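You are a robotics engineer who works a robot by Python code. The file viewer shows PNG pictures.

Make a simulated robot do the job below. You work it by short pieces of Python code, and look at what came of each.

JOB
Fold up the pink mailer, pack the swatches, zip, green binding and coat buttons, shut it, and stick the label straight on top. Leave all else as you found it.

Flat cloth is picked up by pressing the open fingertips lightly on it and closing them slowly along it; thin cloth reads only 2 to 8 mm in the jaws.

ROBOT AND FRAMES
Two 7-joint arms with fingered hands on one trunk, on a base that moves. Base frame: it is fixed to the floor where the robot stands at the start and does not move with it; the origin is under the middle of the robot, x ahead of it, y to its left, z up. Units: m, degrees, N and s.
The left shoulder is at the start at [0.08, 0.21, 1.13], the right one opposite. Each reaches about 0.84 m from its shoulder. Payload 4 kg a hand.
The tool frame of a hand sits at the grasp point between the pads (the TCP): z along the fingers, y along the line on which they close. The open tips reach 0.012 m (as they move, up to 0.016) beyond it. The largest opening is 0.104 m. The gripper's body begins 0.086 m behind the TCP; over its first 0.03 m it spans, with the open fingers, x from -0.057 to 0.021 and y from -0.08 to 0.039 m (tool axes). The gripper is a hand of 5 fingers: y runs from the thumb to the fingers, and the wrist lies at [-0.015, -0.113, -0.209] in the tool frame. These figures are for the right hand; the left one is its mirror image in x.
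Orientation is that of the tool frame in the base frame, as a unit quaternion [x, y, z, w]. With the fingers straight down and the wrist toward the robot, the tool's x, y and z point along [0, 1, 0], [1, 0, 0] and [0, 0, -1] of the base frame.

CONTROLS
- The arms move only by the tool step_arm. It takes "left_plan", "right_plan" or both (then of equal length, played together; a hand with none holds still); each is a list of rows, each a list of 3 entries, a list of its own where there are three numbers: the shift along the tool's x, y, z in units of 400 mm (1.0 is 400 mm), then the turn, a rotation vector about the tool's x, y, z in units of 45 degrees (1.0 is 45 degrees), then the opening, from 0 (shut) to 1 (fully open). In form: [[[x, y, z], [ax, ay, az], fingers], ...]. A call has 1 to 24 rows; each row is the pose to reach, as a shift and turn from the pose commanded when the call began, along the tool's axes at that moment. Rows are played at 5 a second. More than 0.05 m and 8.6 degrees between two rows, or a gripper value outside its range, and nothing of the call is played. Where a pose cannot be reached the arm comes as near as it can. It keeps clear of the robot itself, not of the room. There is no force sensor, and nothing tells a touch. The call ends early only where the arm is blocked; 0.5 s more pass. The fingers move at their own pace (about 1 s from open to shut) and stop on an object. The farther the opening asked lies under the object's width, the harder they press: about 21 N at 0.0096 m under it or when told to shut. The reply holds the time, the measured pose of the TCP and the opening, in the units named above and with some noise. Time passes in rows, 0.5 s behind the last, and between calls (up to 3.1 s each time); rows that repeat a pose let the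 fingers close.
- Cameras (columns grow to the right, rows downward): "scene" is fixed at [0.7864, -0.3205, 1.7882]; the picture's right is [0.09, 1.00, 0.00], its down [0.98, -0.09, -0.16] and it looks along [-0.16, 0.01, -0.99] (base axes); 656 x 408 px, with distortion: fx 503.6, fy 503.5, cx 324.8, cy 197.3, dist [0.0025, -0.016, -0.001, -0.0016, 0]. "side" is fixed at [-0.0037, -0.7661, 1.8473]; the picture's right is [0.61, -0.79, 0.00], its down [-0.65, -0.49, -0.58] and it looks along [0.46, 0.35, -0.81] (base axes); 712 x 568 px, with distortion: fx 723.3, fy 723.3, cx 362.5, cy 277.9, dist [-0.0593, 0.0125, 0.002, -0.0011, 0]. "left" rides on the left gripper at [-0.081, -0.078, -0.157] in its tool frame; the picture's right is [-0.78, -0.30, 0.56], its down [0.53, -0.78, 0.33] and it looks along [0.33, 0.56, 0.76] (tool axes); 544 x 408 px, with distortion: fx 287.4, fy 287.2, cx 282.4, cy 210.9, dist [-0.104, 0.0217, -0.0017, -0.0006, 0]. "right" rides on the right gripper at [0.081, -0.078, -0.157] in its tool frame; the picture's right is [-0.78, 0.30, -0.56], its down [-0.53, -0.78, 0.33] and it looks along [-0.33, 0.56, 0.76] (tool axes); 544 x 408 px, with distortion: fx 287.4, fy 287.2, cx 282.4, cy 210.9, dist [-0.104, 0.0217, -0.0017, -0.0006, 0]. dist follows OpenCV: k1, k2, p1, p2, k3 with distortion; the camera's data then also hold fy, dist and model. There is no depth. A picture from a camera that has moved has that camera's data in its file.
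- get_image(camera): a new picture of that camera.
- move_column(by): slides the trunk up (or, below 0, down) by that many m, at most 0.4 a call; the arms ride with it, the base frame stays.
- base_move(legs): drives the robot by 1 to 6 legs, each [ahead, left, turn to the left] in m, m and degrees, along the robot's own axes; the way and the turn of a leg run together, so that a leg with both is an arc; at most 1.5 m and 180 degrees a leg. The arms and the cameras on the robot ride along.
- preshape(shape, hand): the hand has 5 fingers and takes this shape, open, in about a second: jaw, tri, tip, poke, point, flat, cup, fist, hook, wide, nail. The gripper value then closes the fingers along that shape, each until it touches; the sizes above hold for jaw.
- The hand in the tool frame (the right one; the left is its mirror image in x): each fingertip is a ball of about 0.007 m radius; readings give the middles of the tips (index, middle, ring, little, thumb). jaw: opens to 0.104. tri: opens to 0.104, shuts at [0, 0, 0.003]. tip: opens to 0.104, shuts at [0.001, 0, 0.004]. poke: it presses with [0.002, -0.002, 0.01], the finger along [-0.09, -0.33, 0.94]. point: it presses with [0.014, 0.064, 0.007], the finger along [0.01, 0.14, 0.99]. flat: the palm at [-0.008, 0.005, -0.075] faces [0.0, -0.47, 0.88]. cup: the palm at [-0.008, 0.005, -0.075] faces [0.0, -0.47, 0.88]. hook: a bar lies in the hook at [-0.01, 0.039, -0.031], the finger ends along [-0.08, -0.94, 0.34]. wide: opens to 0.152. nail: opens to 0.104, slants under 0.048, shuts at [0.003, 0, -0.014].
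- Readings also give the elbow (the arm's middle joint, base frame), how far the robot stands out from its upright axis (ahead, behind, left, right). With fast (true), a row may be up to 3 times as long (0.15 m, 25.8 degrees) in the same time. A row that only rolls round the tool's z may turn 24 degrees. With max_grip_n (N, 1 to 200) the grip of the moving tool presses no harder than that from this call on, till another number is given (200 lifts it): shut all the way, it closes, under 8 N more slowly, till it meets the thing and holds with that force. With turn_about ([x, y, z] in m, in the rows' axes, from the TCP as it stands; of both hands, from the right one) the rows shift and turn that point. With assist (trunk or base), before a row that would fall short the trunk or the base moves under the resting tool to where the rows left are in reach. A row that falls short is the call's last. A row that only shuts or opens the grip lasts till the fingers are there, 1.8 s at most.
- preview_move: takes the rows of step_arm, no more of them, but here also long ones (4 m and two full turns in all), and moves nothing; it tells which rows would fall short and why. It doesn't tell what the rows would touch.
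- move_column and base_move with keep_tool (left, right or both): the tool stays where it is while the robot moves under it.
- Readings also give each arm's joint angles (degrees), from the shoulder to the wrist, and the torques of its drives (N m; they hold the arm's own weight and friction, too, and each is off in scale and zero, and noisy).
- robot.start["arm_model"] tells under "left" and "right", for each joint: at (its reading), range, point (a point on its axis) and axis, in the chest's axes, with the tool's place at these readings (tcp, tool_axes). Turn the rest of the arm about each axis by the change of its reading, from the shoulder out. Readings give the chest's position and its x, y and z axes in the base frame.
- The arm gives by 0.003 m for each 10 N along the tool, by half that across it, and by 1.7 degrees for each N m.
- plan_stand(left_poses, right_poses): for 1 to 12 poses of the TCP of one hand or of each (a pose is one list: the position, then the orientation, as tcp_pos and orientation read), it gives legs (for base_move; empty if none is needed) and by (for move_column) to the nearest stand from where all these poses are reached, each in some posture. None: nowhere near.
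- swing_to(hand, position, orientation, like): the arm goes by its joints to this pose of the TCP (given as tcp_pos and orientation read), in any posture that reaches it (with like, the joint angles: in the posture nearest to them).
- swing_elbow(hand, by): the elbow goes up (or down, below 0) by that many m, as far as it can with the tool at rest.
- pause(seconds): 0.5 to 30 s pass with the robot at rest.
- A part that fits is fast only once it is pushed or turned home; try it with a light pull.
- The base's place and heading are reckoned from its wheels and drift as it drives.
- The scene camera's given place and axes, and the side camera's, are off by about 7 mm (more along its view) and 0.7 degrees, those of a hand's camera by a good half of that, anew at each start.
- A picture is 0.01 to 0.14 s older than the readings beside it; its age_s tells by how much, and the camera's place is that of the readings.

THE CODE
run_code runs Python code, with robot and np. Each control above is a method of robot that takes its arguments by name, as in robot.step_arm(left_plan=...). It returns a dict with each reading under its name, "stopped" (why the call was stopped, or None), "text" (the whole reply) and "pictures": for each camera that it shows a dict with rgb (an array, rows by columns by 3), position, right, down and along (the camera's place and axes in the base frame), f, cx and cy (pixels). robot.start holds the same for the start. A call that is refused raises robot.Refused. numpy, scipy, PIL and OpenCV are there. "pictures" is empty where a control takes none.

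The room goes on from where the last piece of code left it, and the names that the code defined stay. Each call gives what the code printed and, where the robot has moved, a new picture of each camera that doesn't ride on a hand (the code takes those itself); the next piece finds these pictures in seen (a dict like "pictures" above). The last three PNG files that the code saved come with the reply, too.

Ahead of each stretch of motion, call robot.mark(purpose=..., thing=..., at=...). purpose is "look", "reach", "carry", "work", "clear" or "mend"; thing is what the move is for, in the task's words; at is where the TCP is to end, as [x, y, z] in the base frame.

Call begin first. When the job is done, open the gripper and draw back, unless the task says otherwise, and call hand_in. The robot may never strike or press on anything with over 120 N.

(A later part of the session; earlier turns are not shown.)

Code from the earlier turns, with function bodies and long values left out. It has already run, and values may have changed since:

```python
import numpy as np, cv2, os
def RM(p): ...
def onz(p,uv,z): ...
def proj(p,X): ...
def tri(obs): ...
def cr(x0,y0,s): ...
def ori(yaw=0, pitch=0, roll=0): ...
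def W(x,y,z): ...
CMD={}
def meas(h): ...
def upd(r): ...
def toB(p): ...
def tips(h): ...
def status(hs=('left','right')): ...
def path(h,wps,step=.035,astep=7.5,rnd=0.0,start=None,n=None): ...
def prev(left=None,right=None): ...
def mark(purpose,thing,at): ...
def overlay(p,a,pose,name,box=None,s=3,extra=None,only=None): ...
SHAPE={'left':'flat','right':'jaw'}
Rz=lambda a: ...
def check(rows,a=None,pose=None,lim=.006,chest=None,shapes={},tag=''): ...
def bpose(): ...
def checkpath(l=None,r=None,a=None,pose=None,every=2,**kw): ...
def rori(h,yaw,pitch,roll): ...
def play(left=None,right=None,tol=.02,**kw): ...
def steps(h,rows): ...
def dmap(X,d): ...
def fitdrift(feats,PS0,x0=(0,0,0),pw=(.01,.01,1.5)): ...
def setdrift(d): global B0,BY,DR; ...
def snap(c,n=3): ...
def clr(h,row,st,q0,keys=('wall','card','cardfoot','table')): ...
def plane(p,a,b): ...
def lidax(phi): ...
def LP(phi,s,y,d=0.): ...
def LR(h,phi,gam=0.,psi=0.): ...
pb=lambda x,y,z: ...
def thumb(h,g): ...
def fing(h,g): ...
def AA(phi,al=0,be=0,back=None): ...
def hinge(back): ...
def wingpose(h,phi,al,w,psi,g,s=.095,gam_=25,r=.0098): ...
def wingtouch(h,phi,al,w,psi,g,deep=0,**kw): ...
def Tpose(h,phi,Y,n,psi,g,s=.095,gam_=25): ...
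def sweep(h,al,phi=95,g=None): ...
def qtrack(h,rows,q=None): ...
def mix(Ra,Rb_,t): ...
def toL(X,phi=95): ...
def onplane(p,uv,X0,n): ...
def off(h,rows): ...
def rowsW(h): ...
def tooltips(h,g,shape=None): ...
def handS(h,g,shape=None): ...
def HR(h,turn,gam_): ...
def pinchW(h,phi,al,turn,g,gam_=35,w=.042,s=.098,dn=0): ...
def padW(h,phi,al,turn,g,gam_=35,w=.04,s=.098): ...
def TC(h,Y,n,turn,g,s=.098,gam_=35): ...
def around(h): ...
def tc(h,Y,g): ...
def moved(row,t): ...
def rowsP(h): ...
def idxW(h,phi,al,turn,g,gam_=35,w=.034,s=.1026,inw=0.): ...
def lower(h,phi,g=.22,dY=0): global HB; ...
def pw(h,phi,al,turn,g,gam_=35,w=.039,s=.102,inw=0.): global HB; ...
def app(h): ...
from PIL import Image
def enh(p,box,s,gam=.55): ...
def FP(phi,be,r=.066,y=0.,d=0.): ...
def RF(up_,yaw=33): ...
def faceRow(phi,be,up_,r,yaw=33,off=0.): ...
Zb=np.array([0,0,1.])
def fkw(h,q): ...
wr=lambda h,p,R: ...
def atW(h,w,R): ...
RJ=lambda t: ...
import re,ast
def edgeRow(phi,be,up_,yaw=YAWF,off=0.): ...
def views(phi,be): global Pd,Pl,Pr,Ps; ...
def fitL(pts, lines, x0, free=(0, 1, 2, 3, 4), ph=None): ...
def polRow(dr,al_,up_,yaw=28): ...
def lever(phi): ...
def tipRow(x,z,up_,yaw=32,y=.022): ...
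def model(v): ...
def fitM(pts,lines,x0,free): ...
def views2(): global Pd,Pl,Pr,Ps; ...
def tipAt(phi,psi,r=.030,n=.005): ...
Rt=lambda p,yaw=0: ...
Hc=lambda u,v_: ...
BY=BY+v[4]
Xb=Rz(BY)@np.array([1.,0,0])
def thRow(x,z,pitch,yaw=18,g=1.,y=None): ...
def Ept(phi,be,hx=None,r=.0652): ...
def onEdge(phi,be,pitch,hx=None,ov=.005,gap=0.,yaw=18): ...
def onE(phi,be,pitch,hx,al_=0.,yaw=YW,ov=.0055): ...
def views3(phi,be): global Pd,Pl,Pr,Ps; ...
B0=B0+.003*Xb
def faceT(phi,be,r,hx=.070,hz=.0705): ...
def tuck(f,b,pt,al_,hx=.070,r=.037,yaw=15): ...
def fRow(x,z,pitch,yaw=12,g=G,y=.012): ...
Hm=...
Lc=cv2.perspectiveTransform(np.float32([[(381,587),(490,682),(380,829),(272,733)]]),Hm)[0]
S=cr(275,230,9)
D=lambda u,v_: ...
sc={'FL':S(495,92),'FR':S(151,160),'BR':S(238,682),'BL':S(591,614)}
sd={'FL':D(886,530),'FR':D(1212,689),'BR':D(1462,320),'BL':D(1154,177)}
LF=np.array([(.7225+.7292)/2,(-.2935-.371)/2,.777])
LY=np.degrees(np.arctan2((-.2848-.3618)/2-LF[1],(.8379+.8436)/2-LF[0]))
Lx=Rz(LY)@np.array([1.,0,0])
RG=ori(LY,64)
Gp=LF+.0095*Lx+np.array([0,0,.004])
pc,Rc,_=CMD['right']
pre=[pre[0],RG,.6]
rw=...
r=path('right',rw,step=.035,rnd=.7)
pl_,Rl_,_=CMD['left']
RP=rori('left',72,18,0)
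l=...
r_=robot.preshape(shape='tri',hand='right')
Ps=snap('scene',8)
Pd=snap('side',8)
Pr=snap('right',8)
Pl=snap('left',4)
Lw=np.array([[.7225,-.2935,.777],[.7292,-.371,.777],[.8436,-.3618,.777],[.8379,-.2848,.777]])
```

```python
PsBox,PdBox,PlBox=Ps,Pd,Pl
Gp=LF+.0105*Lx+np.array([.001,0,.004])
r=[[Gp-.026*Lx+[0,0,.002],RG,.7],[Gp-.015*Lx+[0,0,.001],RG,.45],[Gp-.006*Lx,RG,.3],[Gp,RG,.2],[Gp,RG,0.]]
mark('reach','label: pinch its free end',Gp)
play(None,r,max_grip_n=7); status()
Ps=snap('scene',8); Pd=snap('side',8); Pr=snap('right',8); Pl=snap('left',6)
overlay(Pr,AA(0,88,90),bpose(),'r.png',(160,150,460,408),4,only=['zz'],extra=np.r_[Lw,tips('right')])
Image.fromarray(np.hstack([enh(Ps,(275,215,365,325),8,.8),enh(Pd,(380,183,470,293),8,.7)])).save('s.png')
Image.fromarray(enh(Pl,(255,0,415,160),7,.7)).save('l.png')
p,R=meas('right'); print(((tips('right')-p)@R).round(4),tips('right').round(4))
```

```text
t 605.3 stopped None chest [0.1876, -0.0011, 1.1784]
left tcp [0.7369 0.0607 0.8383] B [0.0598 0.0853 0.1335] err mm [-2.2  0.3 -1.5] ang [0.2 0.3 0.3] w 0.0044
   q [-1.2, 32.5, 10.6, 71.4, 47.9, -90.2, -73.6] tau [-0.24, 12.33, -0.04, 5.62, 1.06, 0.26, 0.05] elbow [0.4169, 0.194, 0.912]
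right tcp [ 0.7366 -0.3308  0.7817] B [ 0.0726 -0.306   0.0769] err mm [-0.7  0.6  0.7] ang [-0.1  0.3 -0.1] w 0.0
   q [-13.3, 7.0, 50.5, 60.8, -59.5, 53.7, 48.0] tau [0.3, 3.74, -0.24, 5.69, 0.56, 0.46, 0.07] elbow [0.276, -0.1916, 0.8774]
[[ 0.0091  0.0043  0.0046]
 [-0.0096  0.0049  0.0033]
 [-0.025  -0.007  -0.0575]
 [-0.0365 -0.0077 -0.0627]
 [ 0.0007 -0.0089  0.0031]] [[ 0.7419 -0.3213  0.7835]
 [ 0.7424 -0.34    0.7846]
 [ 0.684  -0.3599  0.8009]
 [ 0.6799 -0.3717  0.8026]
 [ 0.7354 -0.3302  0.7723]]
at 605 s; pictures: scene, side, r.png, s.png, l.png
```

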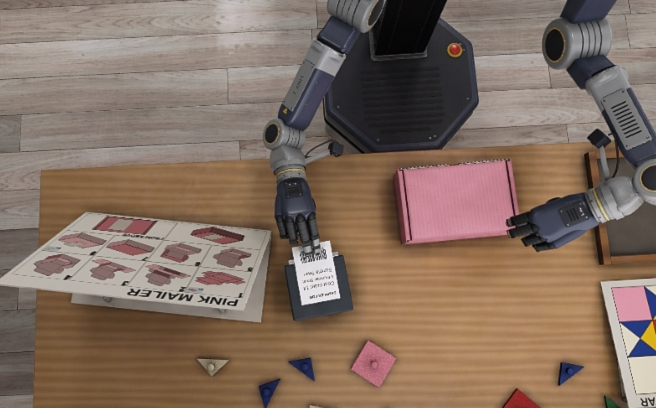

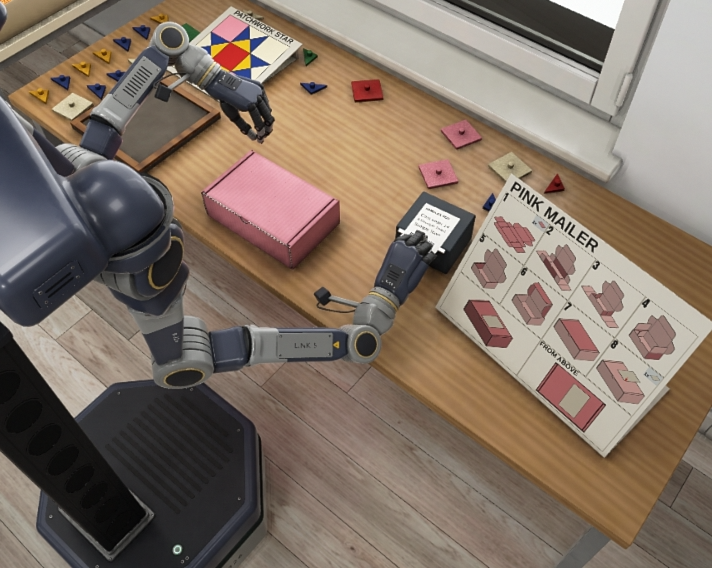

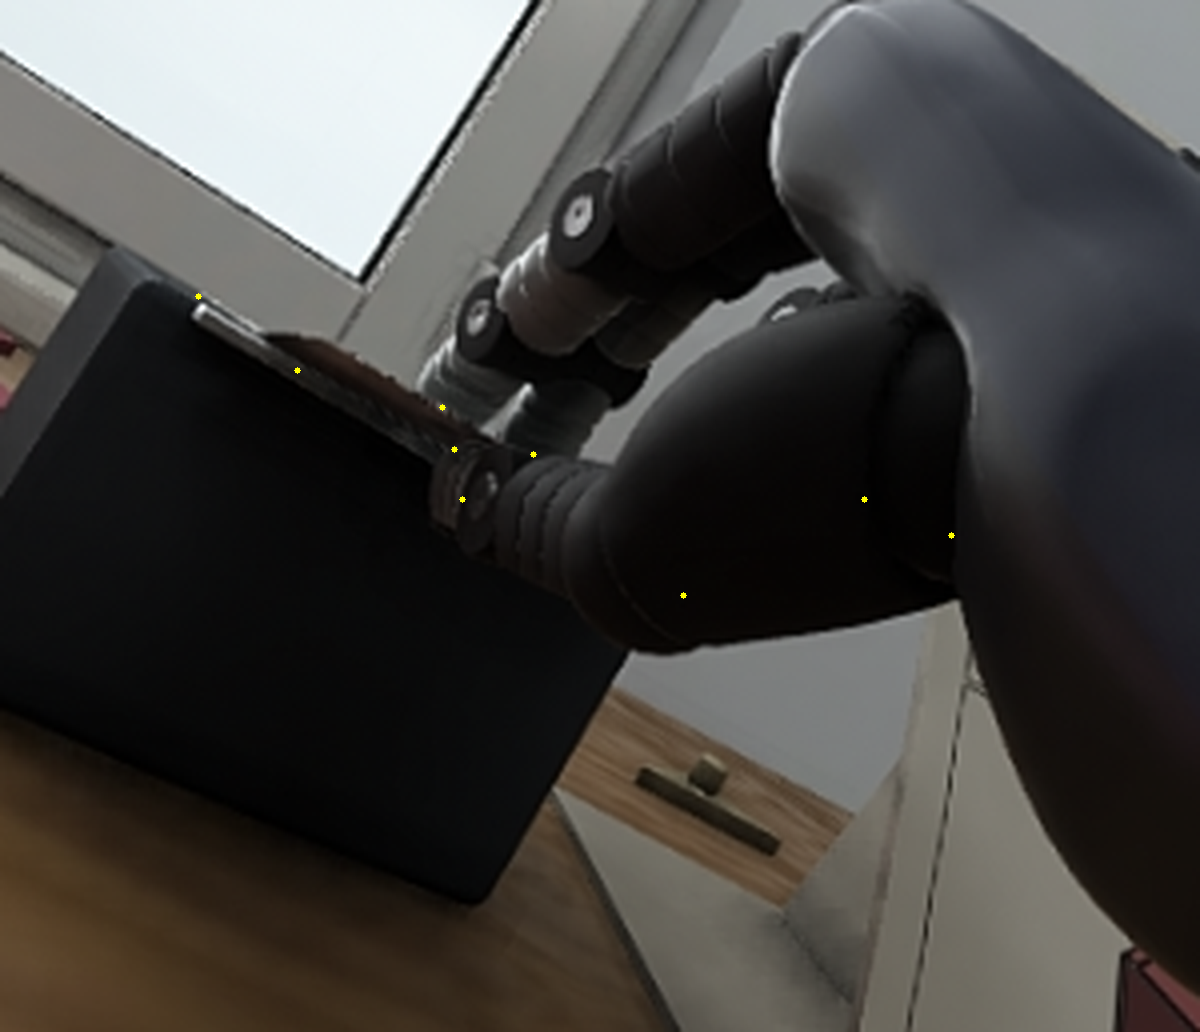

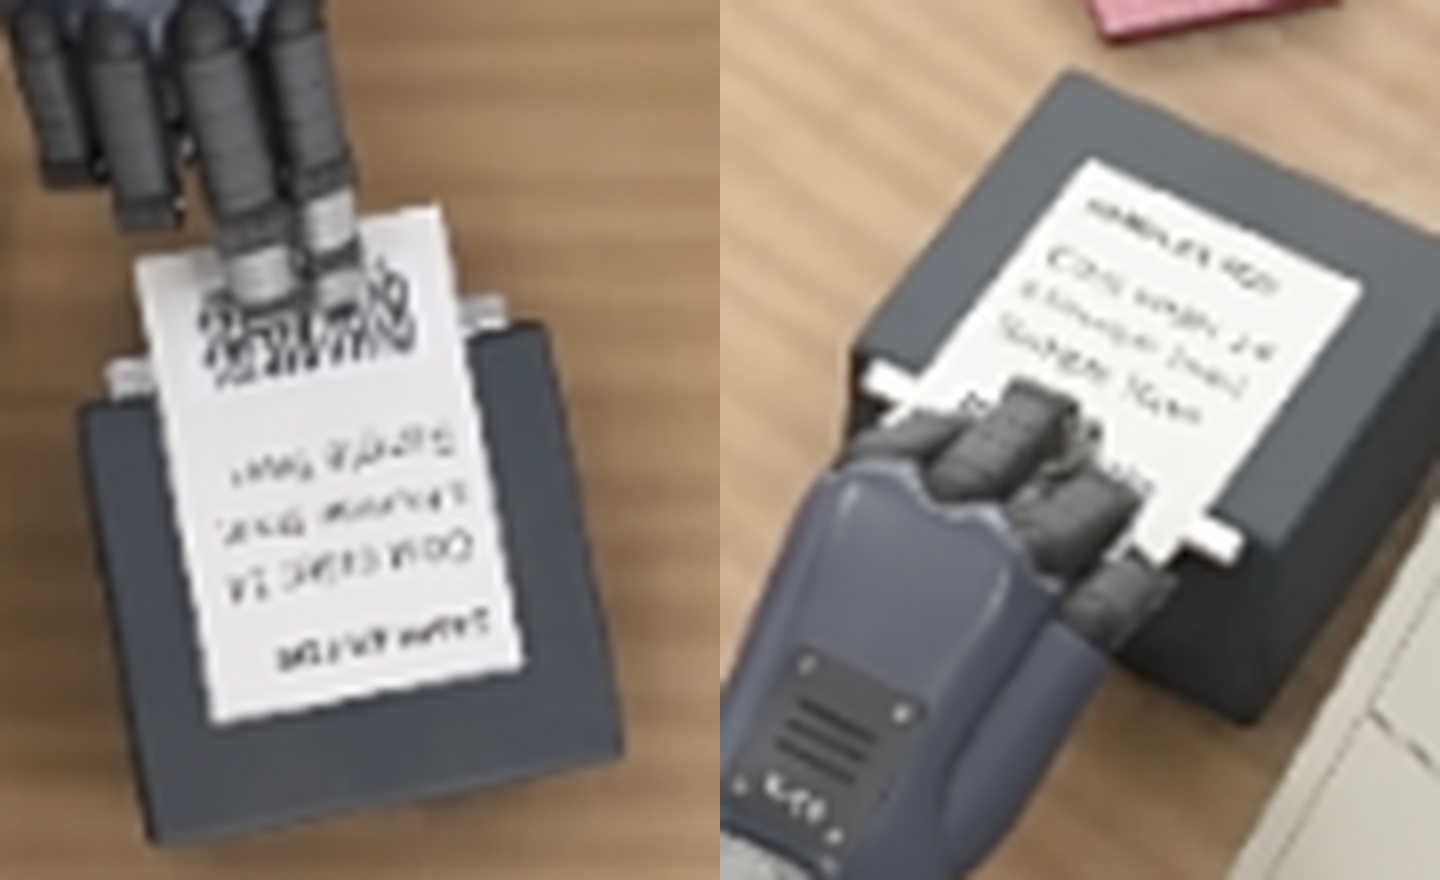

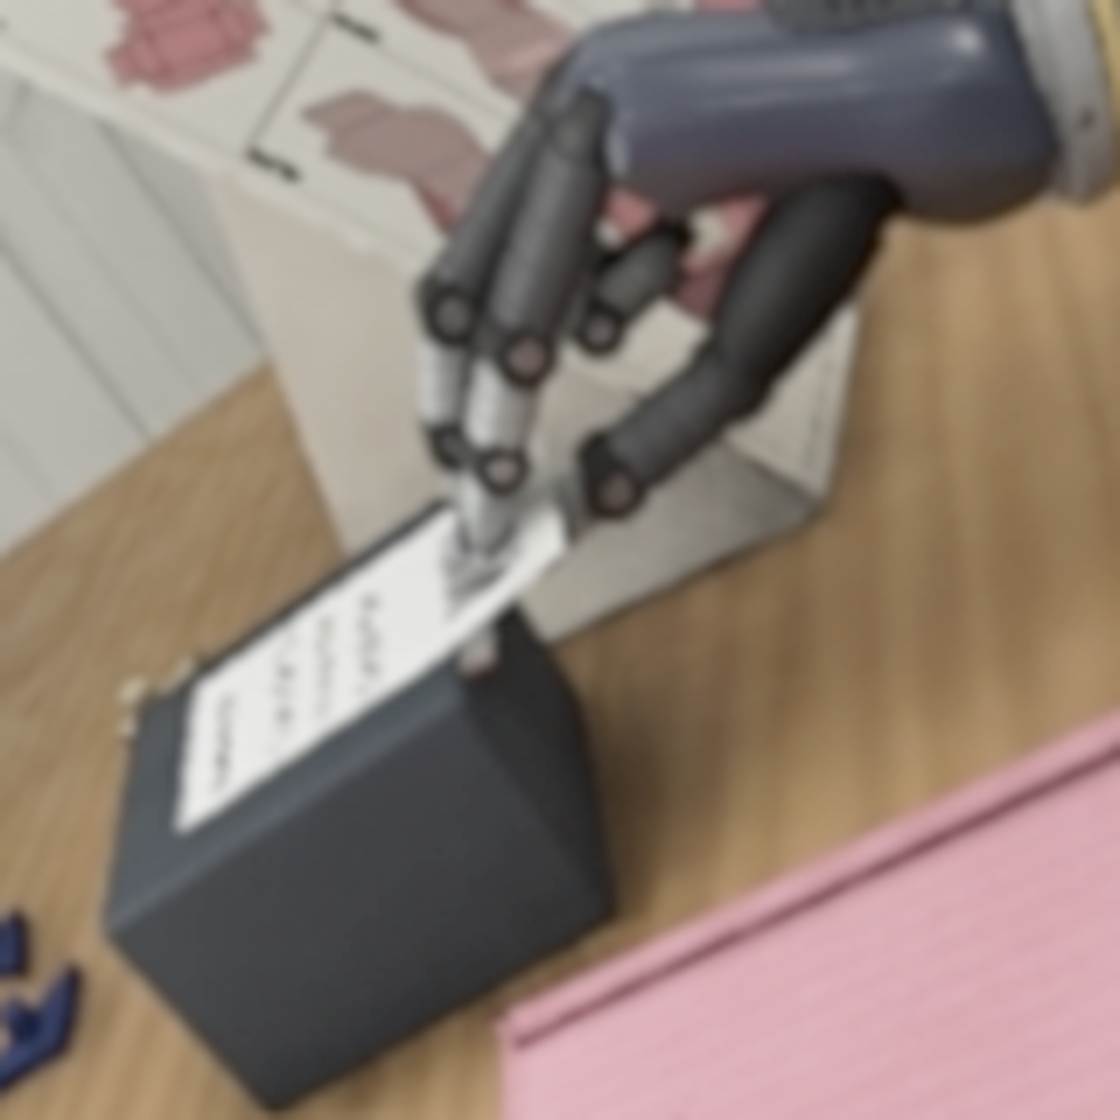

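```python
import inspect
Ps=snap('scene',4); Pd=snap('side',4); Pr=snap('right',3); Pl=snap('left',3)
Image.fromarray(enh(Ps,(0,0,656,408),2,.7)).save('a.png')
Image.fromarray(enh(Pd,(0,0,712,568),2,.7)).save('b.png')
Image.fromarray(np.hstack([enh(Pr,(0,0,544,408),2,.7),enh(Pl,(0,0,544,408),2,.7)])).save('c.png')
status()
print(tips('right'))
```

```text
t 605.3 stopped None chest [0.1876, -0.0011, 1.1784]
left tcp [0.7369 0.0607 0.8383] B [0.0598 0.0853 0.1335] err mm [-2.2  0.3 -1.5] ang [0.2 0.3 0.3] w 0.0044
   q [-1.2, 32.5, 10.6, 71.4, 47.9, -90.2, -73.6] tau [-0.24, 12.33, -0.04, 5.62, 1.06, 0.26, 0.05] elbow [0.4169, 0.194, 0.912]
right tcp [ 0.7366 -0.3308  0.7817] B [ 0.0726 -0.306   0.0769] err mm [-0.7  0.6  0.7] ang [-0.1  0.3 -0.1] w 0.0
   q [-13.3, 7.0, 50.5, 60.8, -59.5, 53.7, 48.0] tau [0.3, 3.74, -0.24, 5.69, 0.56, 0.46, 0.07] elbow [0.276, -0.1916, 0.8774]
[[ 0.7419 -0.3213  0.7835]
 [ 0.7424 -0.34    0.7846]
 [ 0.684  -0.3599  0.8009]
 [ 0.6799 -0.3717  0.8026]
 [ 0.7354 -0.3302  0.7723]]
at 605 s; pictures: a.png, b.png
```

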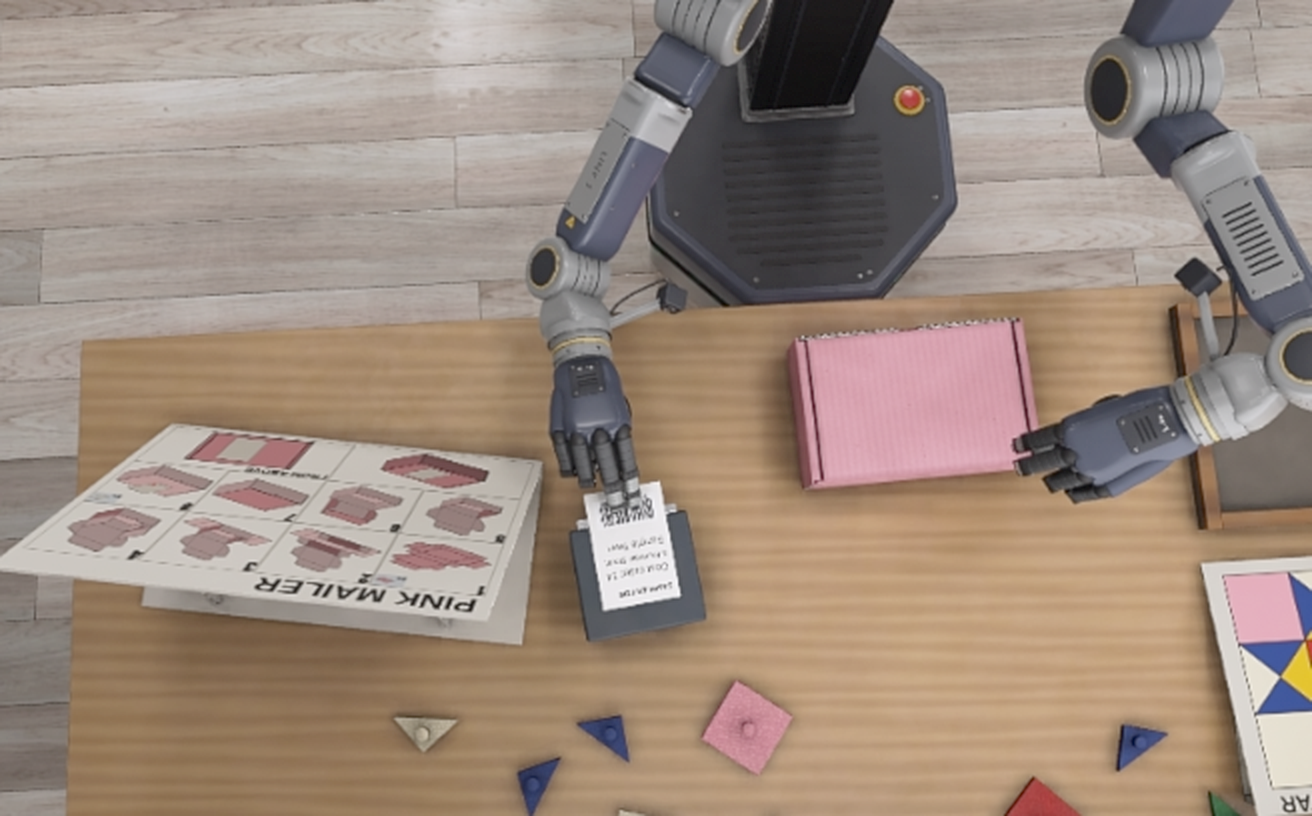

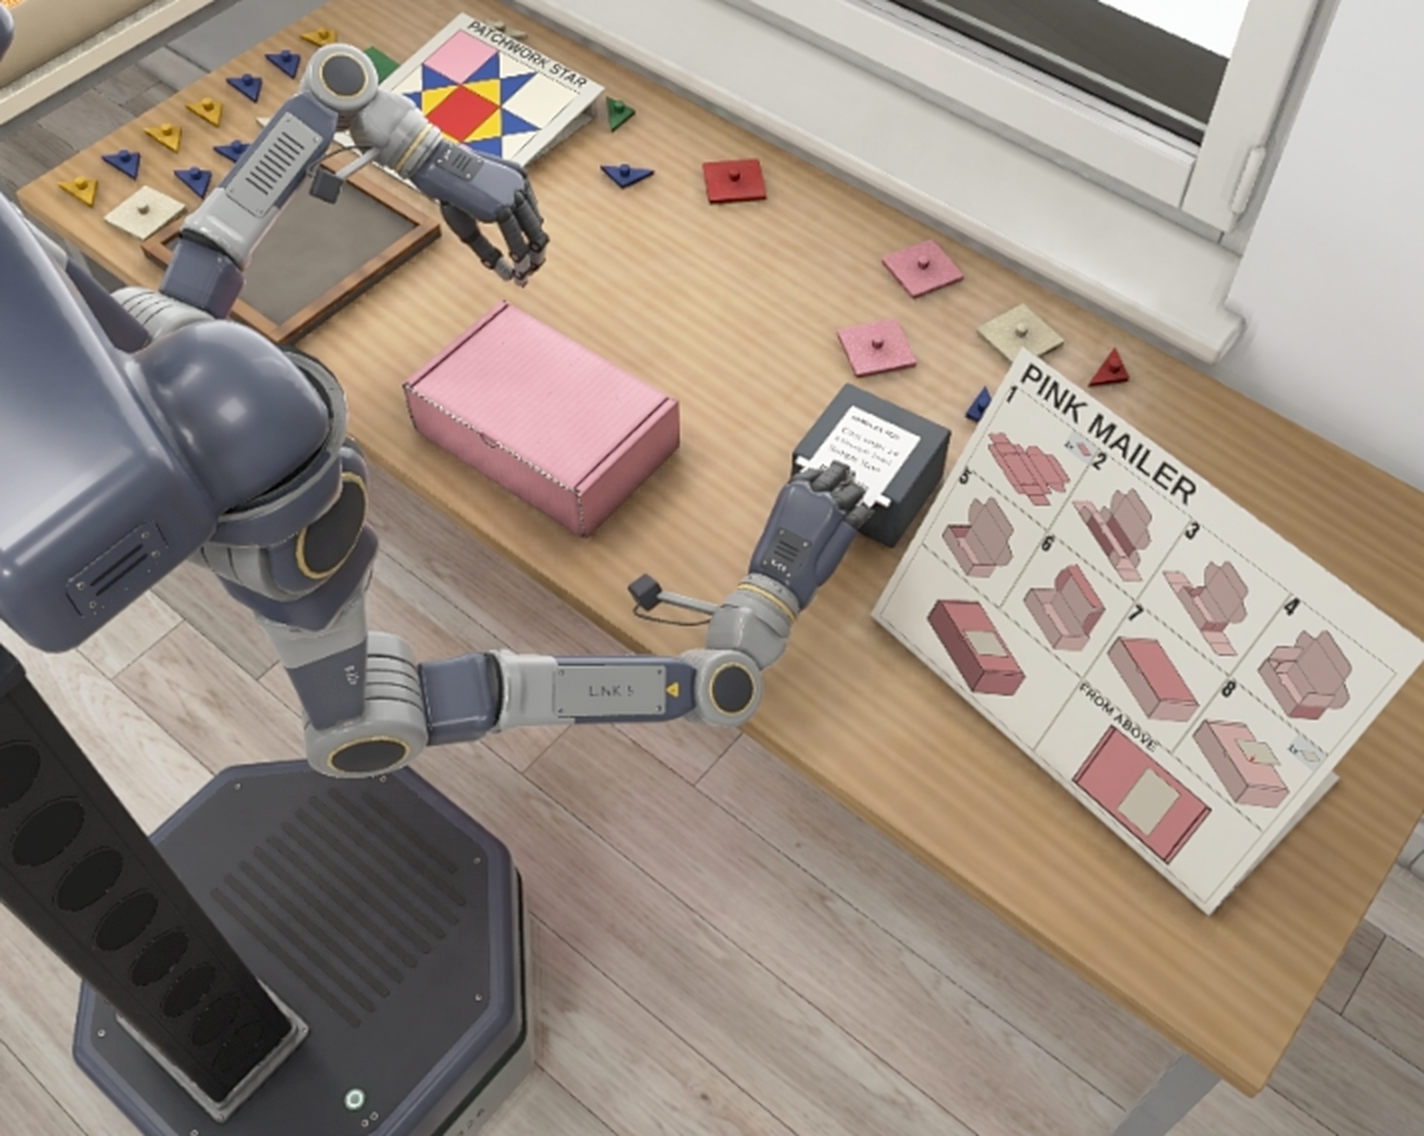

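View c.png

```text
The path c.png is not an absolute path, it should start with `/`. Maybe you meant /c.png?
```

```python
Image.fromarray(enh(Ps,(385,148,535,258),8,.8)).save('a.png')
Image.fromarray(enh(Pd,(190,140,350,280),8,.8)).save('b.png')
```

```text
at 605 s; pictures: a.png, b.png
```

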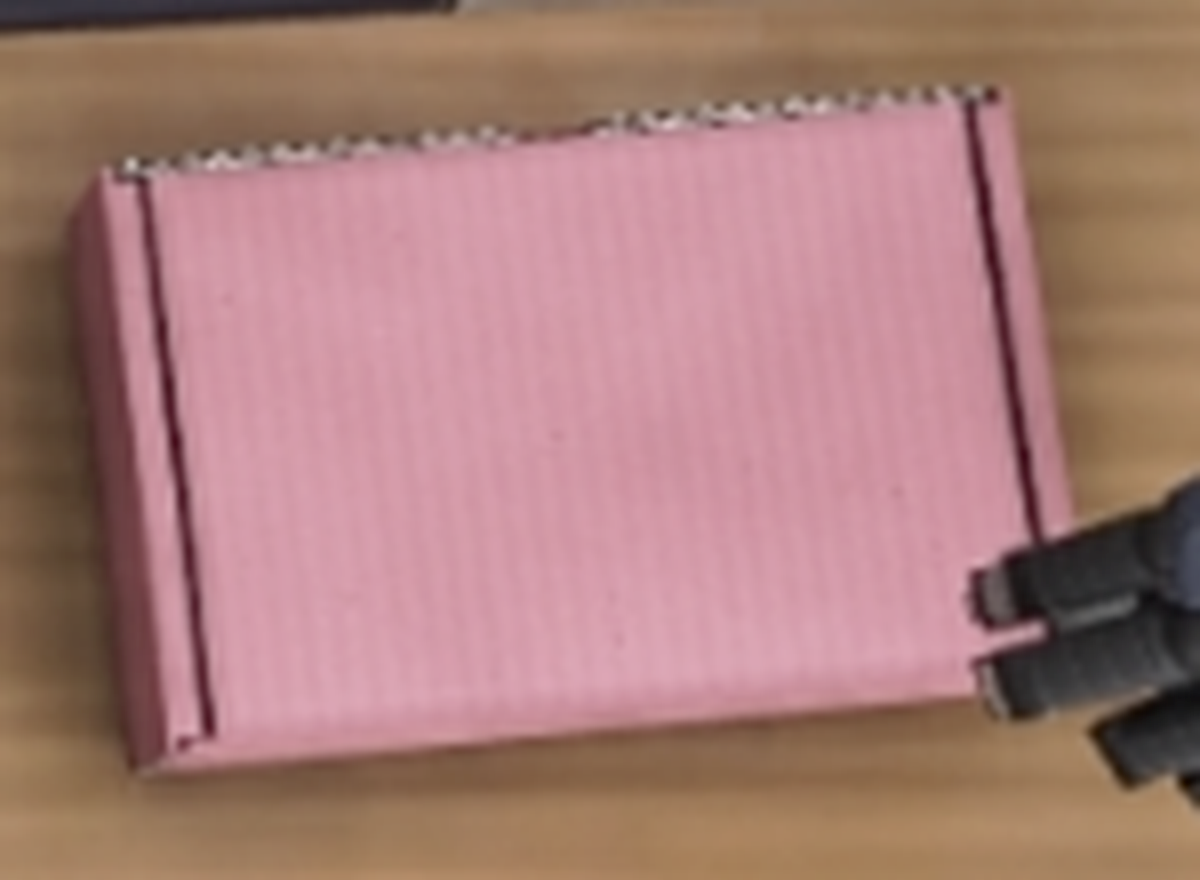

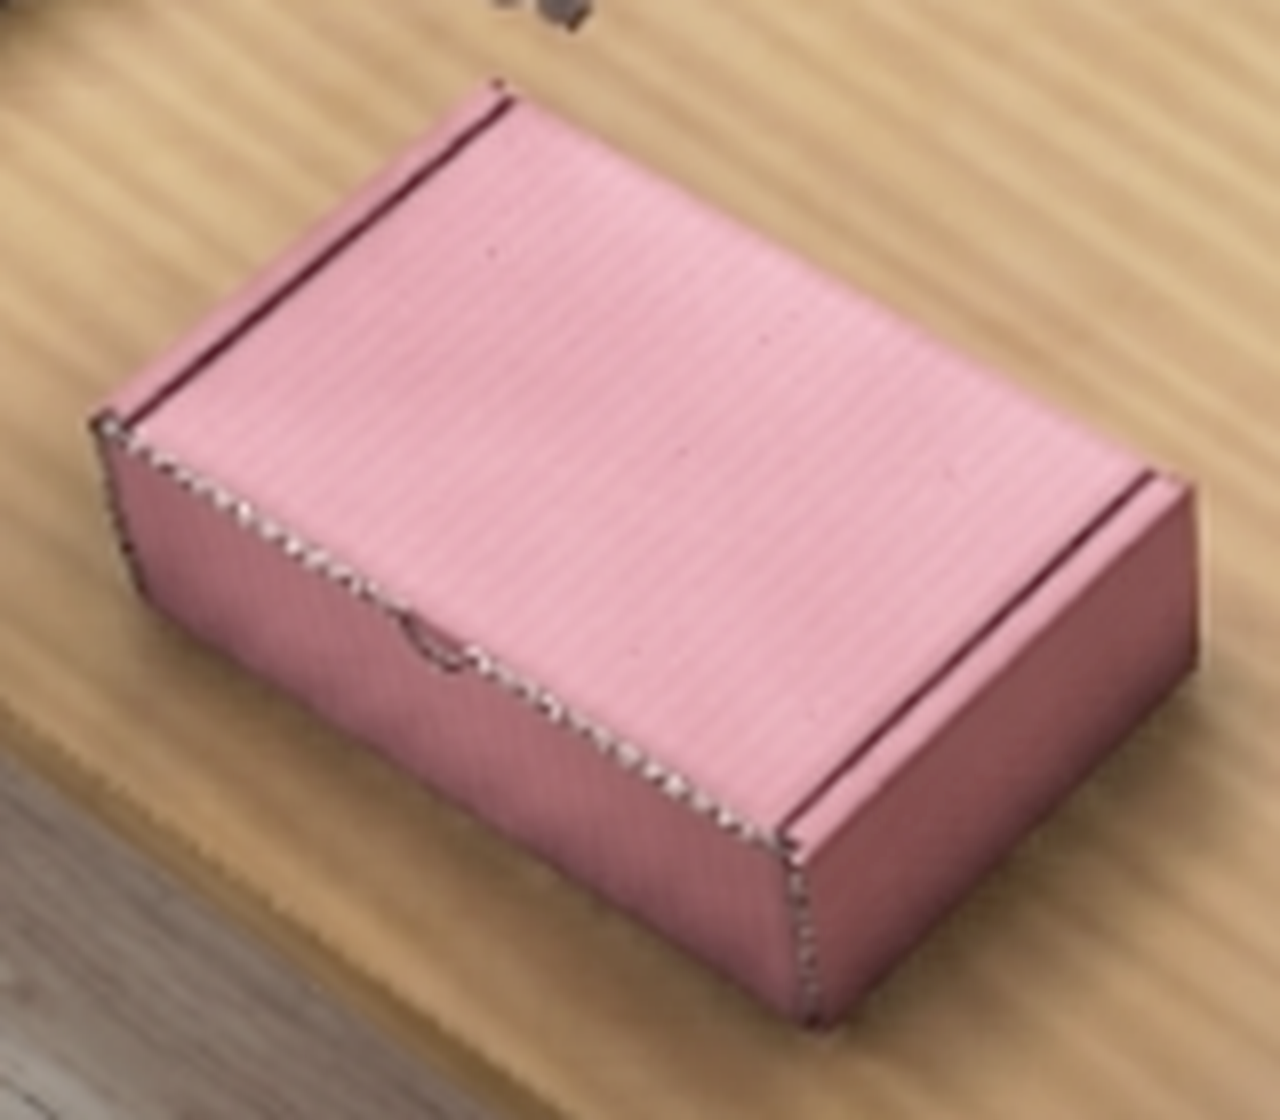

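```python
def c8(x0,y0,s): return lambda u,v:(x0+(u+.5)/s-.5,y0+(v+.5)/s-.5)
s_=c8(385,148,8); d_=c8(190,140,8)
for nm,a,b in [('FR',s_(143,180),d_(787,836)),('RR',s_(210,738),d_(1152,472)),('FL',s_(968,102),d_(126,428))]:
    X,res=tri([(Ps,a),(Pd,b)]); print(nm,toB(X),res, toB(onz(Ps,a,.776)),toB(onz(Pd,b,.776)))
print('RL',toB(onz(Pd,d_(514,98),.776)), toB(onz(Ps,s_(1036,540),.776)))
# subpixel dark line fits
from scipy.ndimage import map_coordinates
def darkline(p,A,B,z,n=30,half=.006):
    g=p['rgb'].astype(float).mean(2); out=[]
    A=np.array(A);B=np.array(B); d=(B-A)/np.linalg.norm(B-A); nrm=np.array([-d[1],d[0],0])
    for t in np.linspace(0,1,n):
        c=A+(B-A)*t; s=np.linspace(-half,half,49); X=c+s[:,None]*nrm; uv=proj(p,X)
        v=map_coordinates(g,[uv[:,1],uv[:,0]],order=1); w=np.clip(np.percentile(v,50)-v,0,None)**2
        out.append(c+nrm*(s@w/w.sum()))
    return np.array(out)
for nm,p in (('scene',Ps),('side',Pd)):
    for y,x1 in ((-.105,.06),(.105,.03 if nm=='scene' else .06)):
        L=np.array([toB(q) for q in darkline(p,W(-.068,y,.071),W(x1,y,.071),.776)])
        k=np.polyfit(L[:,0],L[:,1],1); print(nm,y,'yaw',np.degrees(k[0]).round(2),'y0',k[1].round(4))
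Image.fromarray(np.hstack([enh(Pr,(0,0,544,408),2,.7),enh(Pl,(0,0,544,408),2,.7)])).save('c.png')
```

```text
FR [-0.0738 -0.1108  0.0702] [array([-0.5,  0.3]), array([-0.6, -0.2])] [-0.0742 -0.1099  0.0712] [-0.074  -0.1126  0.0712]
RR [ 0.0689 -0.1064  0.0701] [array([ 0.2, -0.1]), array([ 0.2, -0. ])] [ 0.0691 -0.1069  0.0712] [ 0.068  -0.1068  0.0712]
FL [-0.0792  0.1039  0.0706] [array([ 0., -0.]), array([ 0., -0.])] [-0.0791  0.1037  0.0712] [-0.0796  0.1035  0.0712]
RL [0.0652 0.1074 0.0712] [0.0347 0.1062 0.0712]
scene -0.105 yaw 1.12 y0 -0.1083
scene 0.105 yaw 1.28 y0 0.1055
side -0.105 yaw 1.3 y0 -0.1079
side 0.105 yaw 1.43 y0 0.106
at 605 s; pictures: none, as the robot has not moved
```

```python
B0=W(-.005,-.0012,0); BY=BY+1.3; print(B0,BY)
Image.fromarray(enh(Pr,(0,0,544,408),2,.7)).save('a.png')
Image.fromarray(enh(Pl,(0,0,544,408),2,.7)).save('b.png')
Image.fromarray(enh(Ps,(270,220,370,330),8,.8)).save('c.png')
```

```text
[ 0.6692 -0.0236  0.7048] -0.6172927222897047
at 605 s; pictures: a.png, b.png, c.png
```

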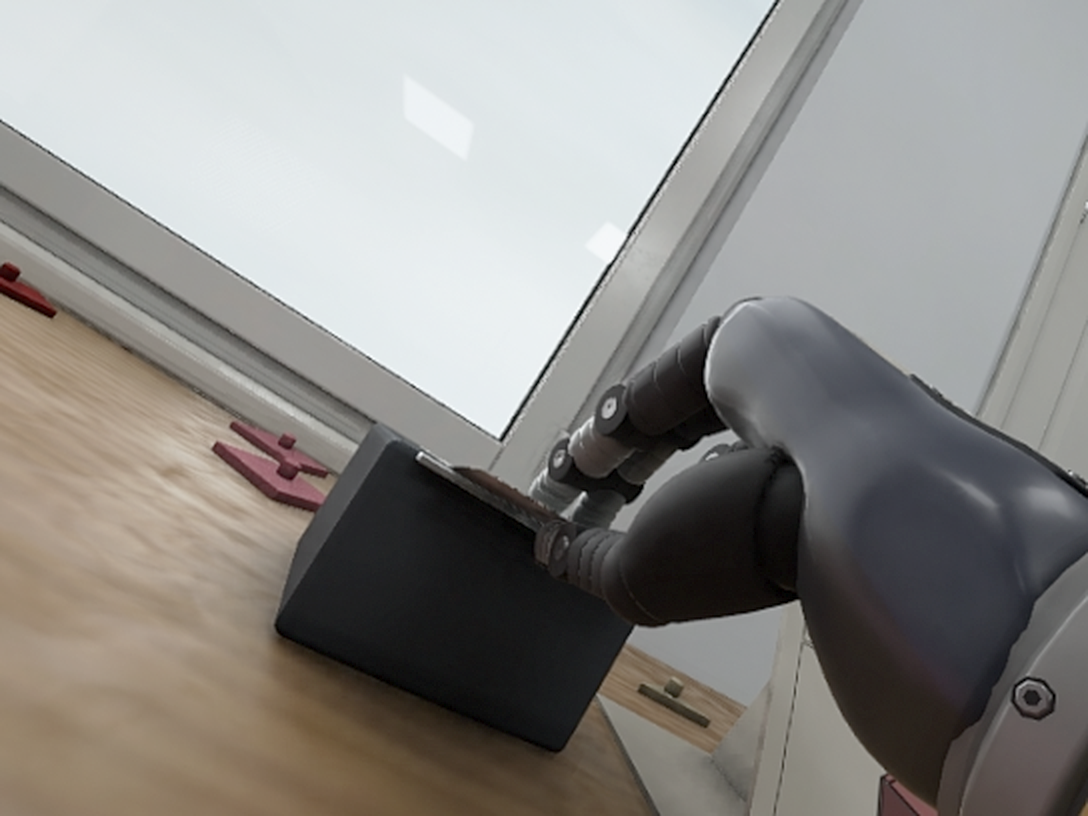

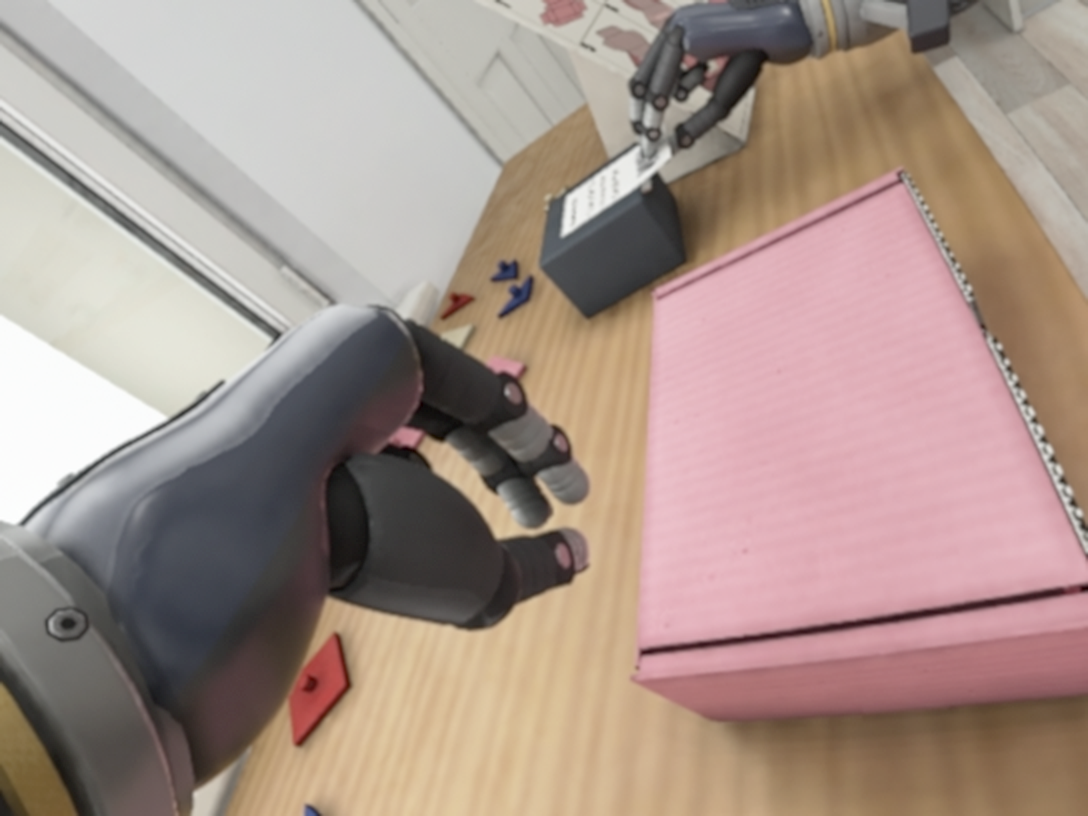

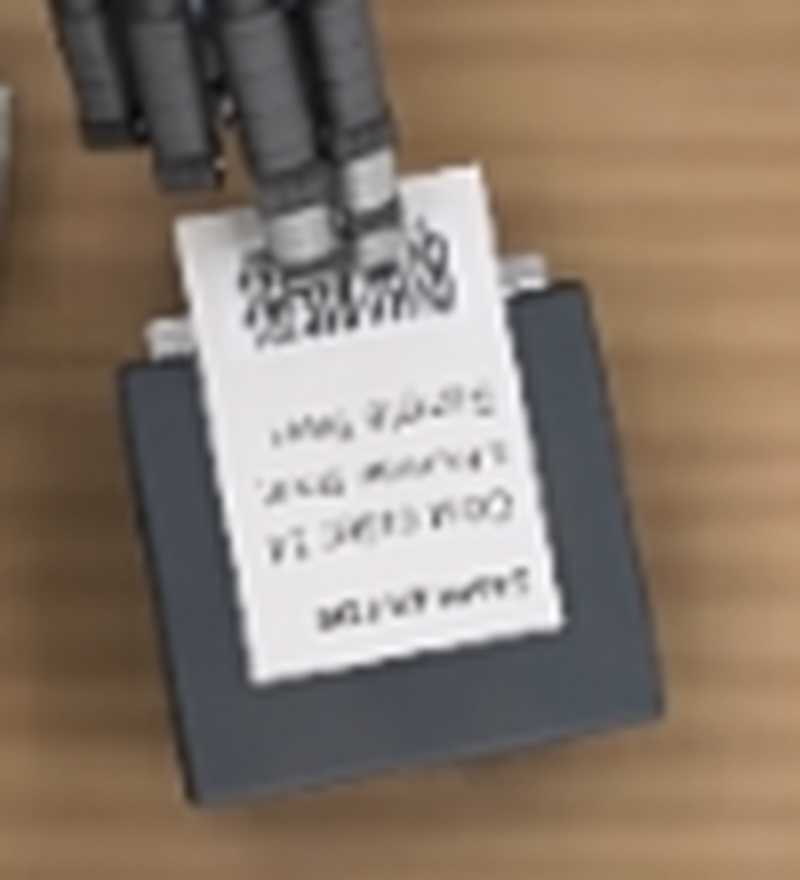

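```python
P1=Gp+Lx*.010+np.array([0,0,.034])
mark('work','label',P1)
play(right=path('right',[(P1,RG,0)],step=.006))
status(('right',))
Ps=snap('scene',3); Pd=snap('side',3); Pr=snap('right',2); Pl=snap('left',3)
Image.fromarray(enh(Pr,(100,100,400,400),3,.7)).save('a.png')
Image.fromarray(enh(Pl,(240,20,400,170),6,.7)).save('b.png')
Image.fromarray(np.hstack([enh(Ps,(270,220,370,330),6,.8),enh(Pd,(380,175,490,285),6,.8)])).save('c.png')
```

```text
t 607.0 stopped None chest [0.1876, -0.0011, 1.1784]
right tcp [ 0.7477 -0.331   0.8144] B [ 0.0818 -0.3066  0.1096] err mm [ 0.4 -0.3 -0.6] ang [-0.1  0.3 -0.1] w 0.0
   q [-14.0, 6.3, 48.6, 67.9, -61.8, 48.6, 54.1] tau [-0.16, 4.26, -0.7, 6.55, 0.79, 0.5, 0.07] elbow [0.2723, -0.193, 0.8788]
at 607 s; pictures: scene, side, a.png, b.png, c.png
```

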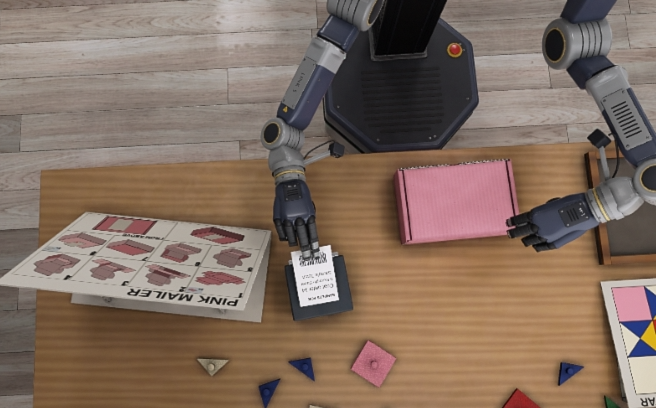

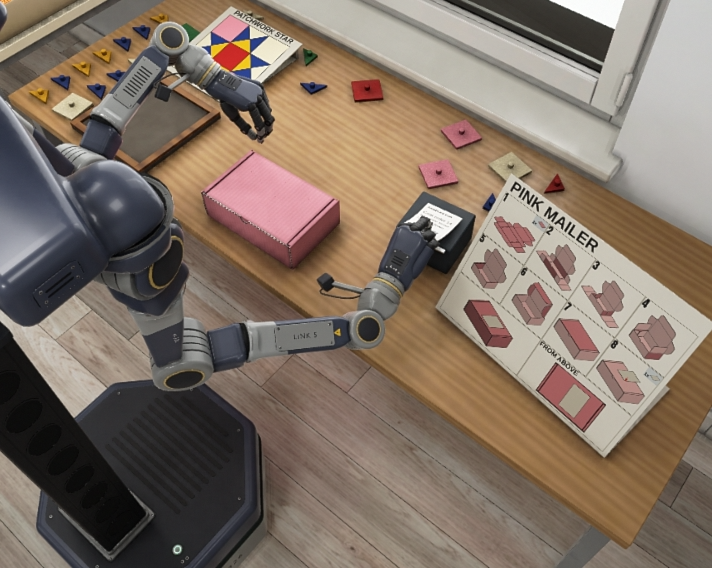

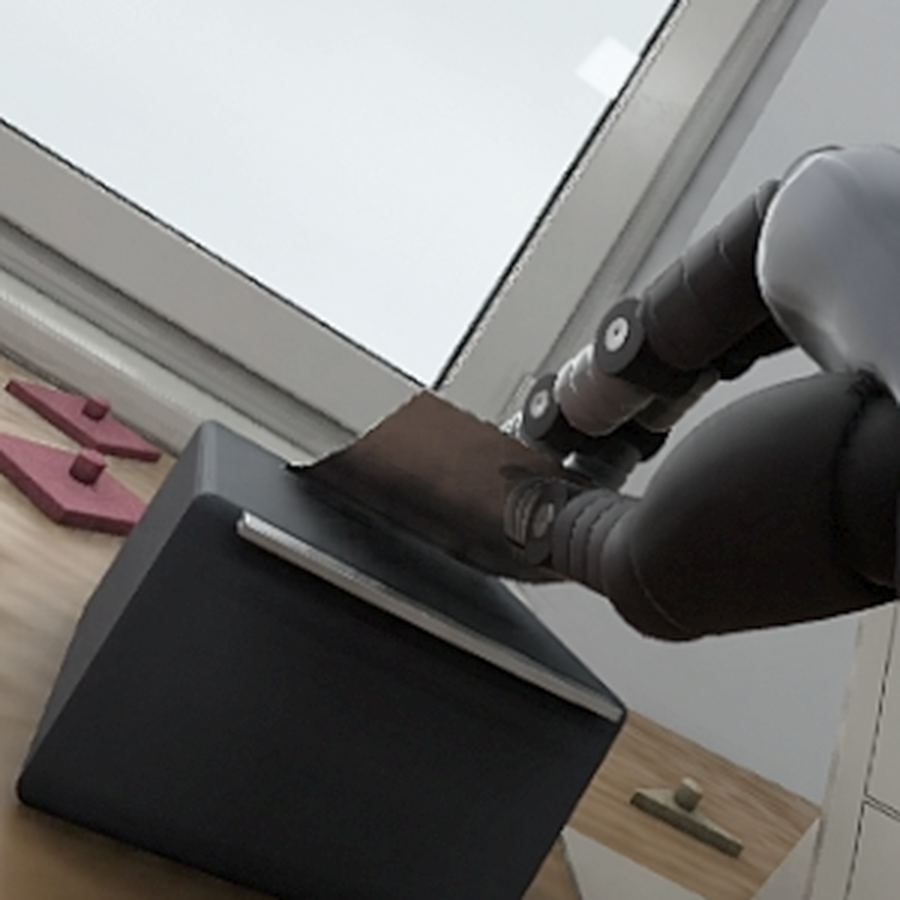

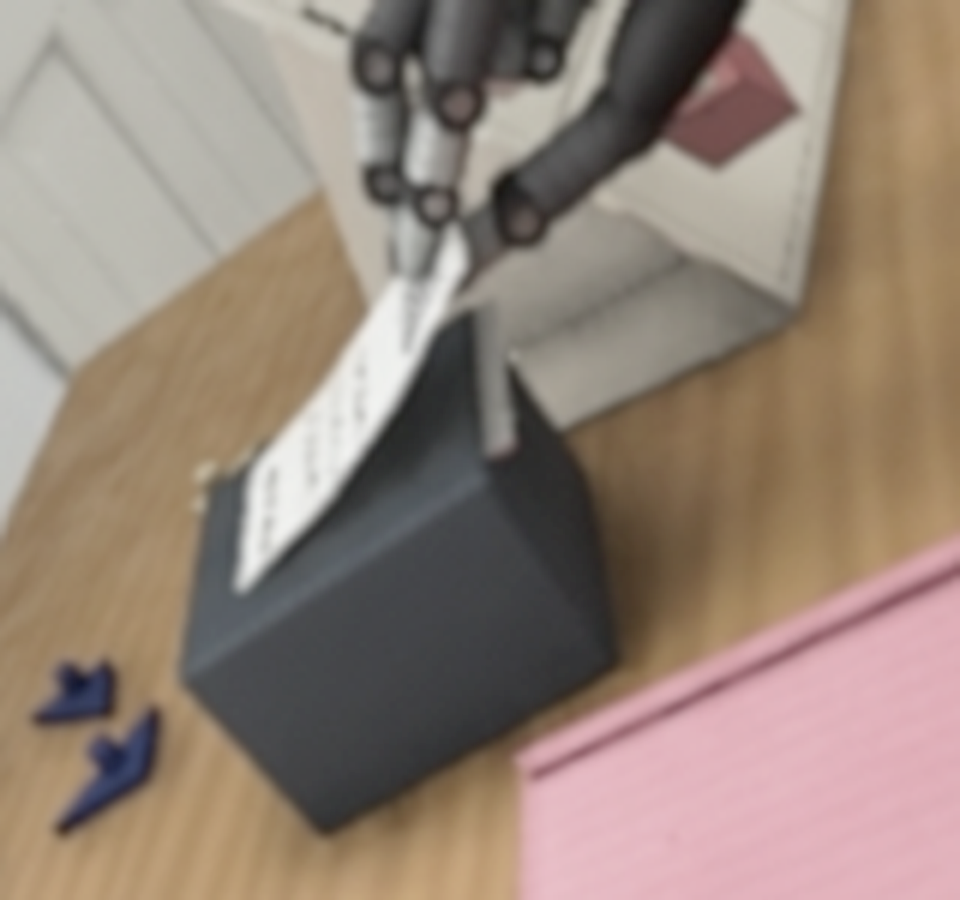

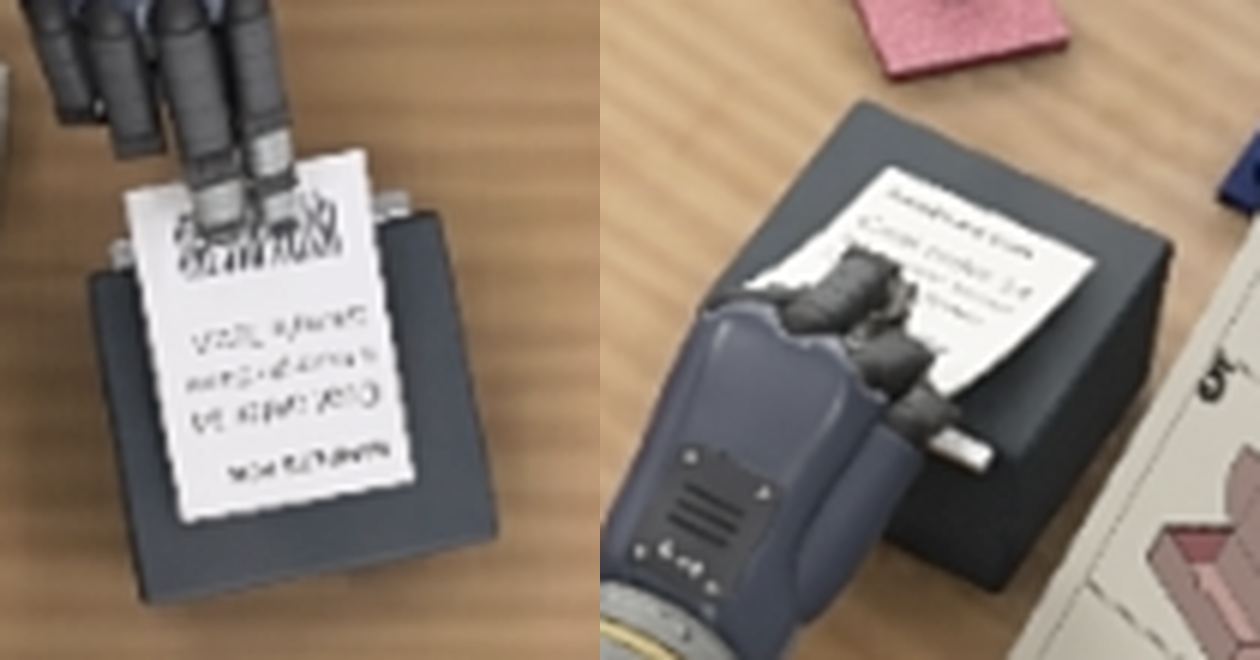

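```python
P2=Gp+Lx*.021+np.array([0,0,.060]); P3=Gp+Lx*.030+np.array([0,0,.105])
mark('work','label',P3)
play(right=path('right',[(P2,RG,0),(P3,RG,0)],step=.009))
status(('right',))
Ps=snap('scene',3); Pd=snap('side',3); Pr=snap('right',2); Pl=snap('left',3)
Image.fromarray(enh(Pr,(100,100,400,400),3,.7)).save('a.png')
Image.fromarray(enh(Pl,(220,0,400,170),6,.7)).save('b.png')
Image.fromarray(np.hstack([enh(Ps,(270,220,370,330),6,.8),enh(Pd,(380,155,490,265),6,.8)])).save('c.png')
```

```text
t 609.1 stopped None chest [0.1876, -0.0011, 1.1784]
right tcp [ 0.7682 -0.3288  0.8864] B [ 0.1022 -0.3042  0.1816] err mm [1.  0.3 0.4] ang [-0.1  0.3 -0. ] w 0.0
   q [-12.4, 8.1, 44.4, 80.1, -73.8, 40.8, 70.4] tau [0.29, 5.09, -0.52, 6.33, 0.73, 0.37, 0.04] elbow [0.2797, -0.1954, 0.8794]
at 609 s; pictures: scene, side, a.png, b.png, c.png
```

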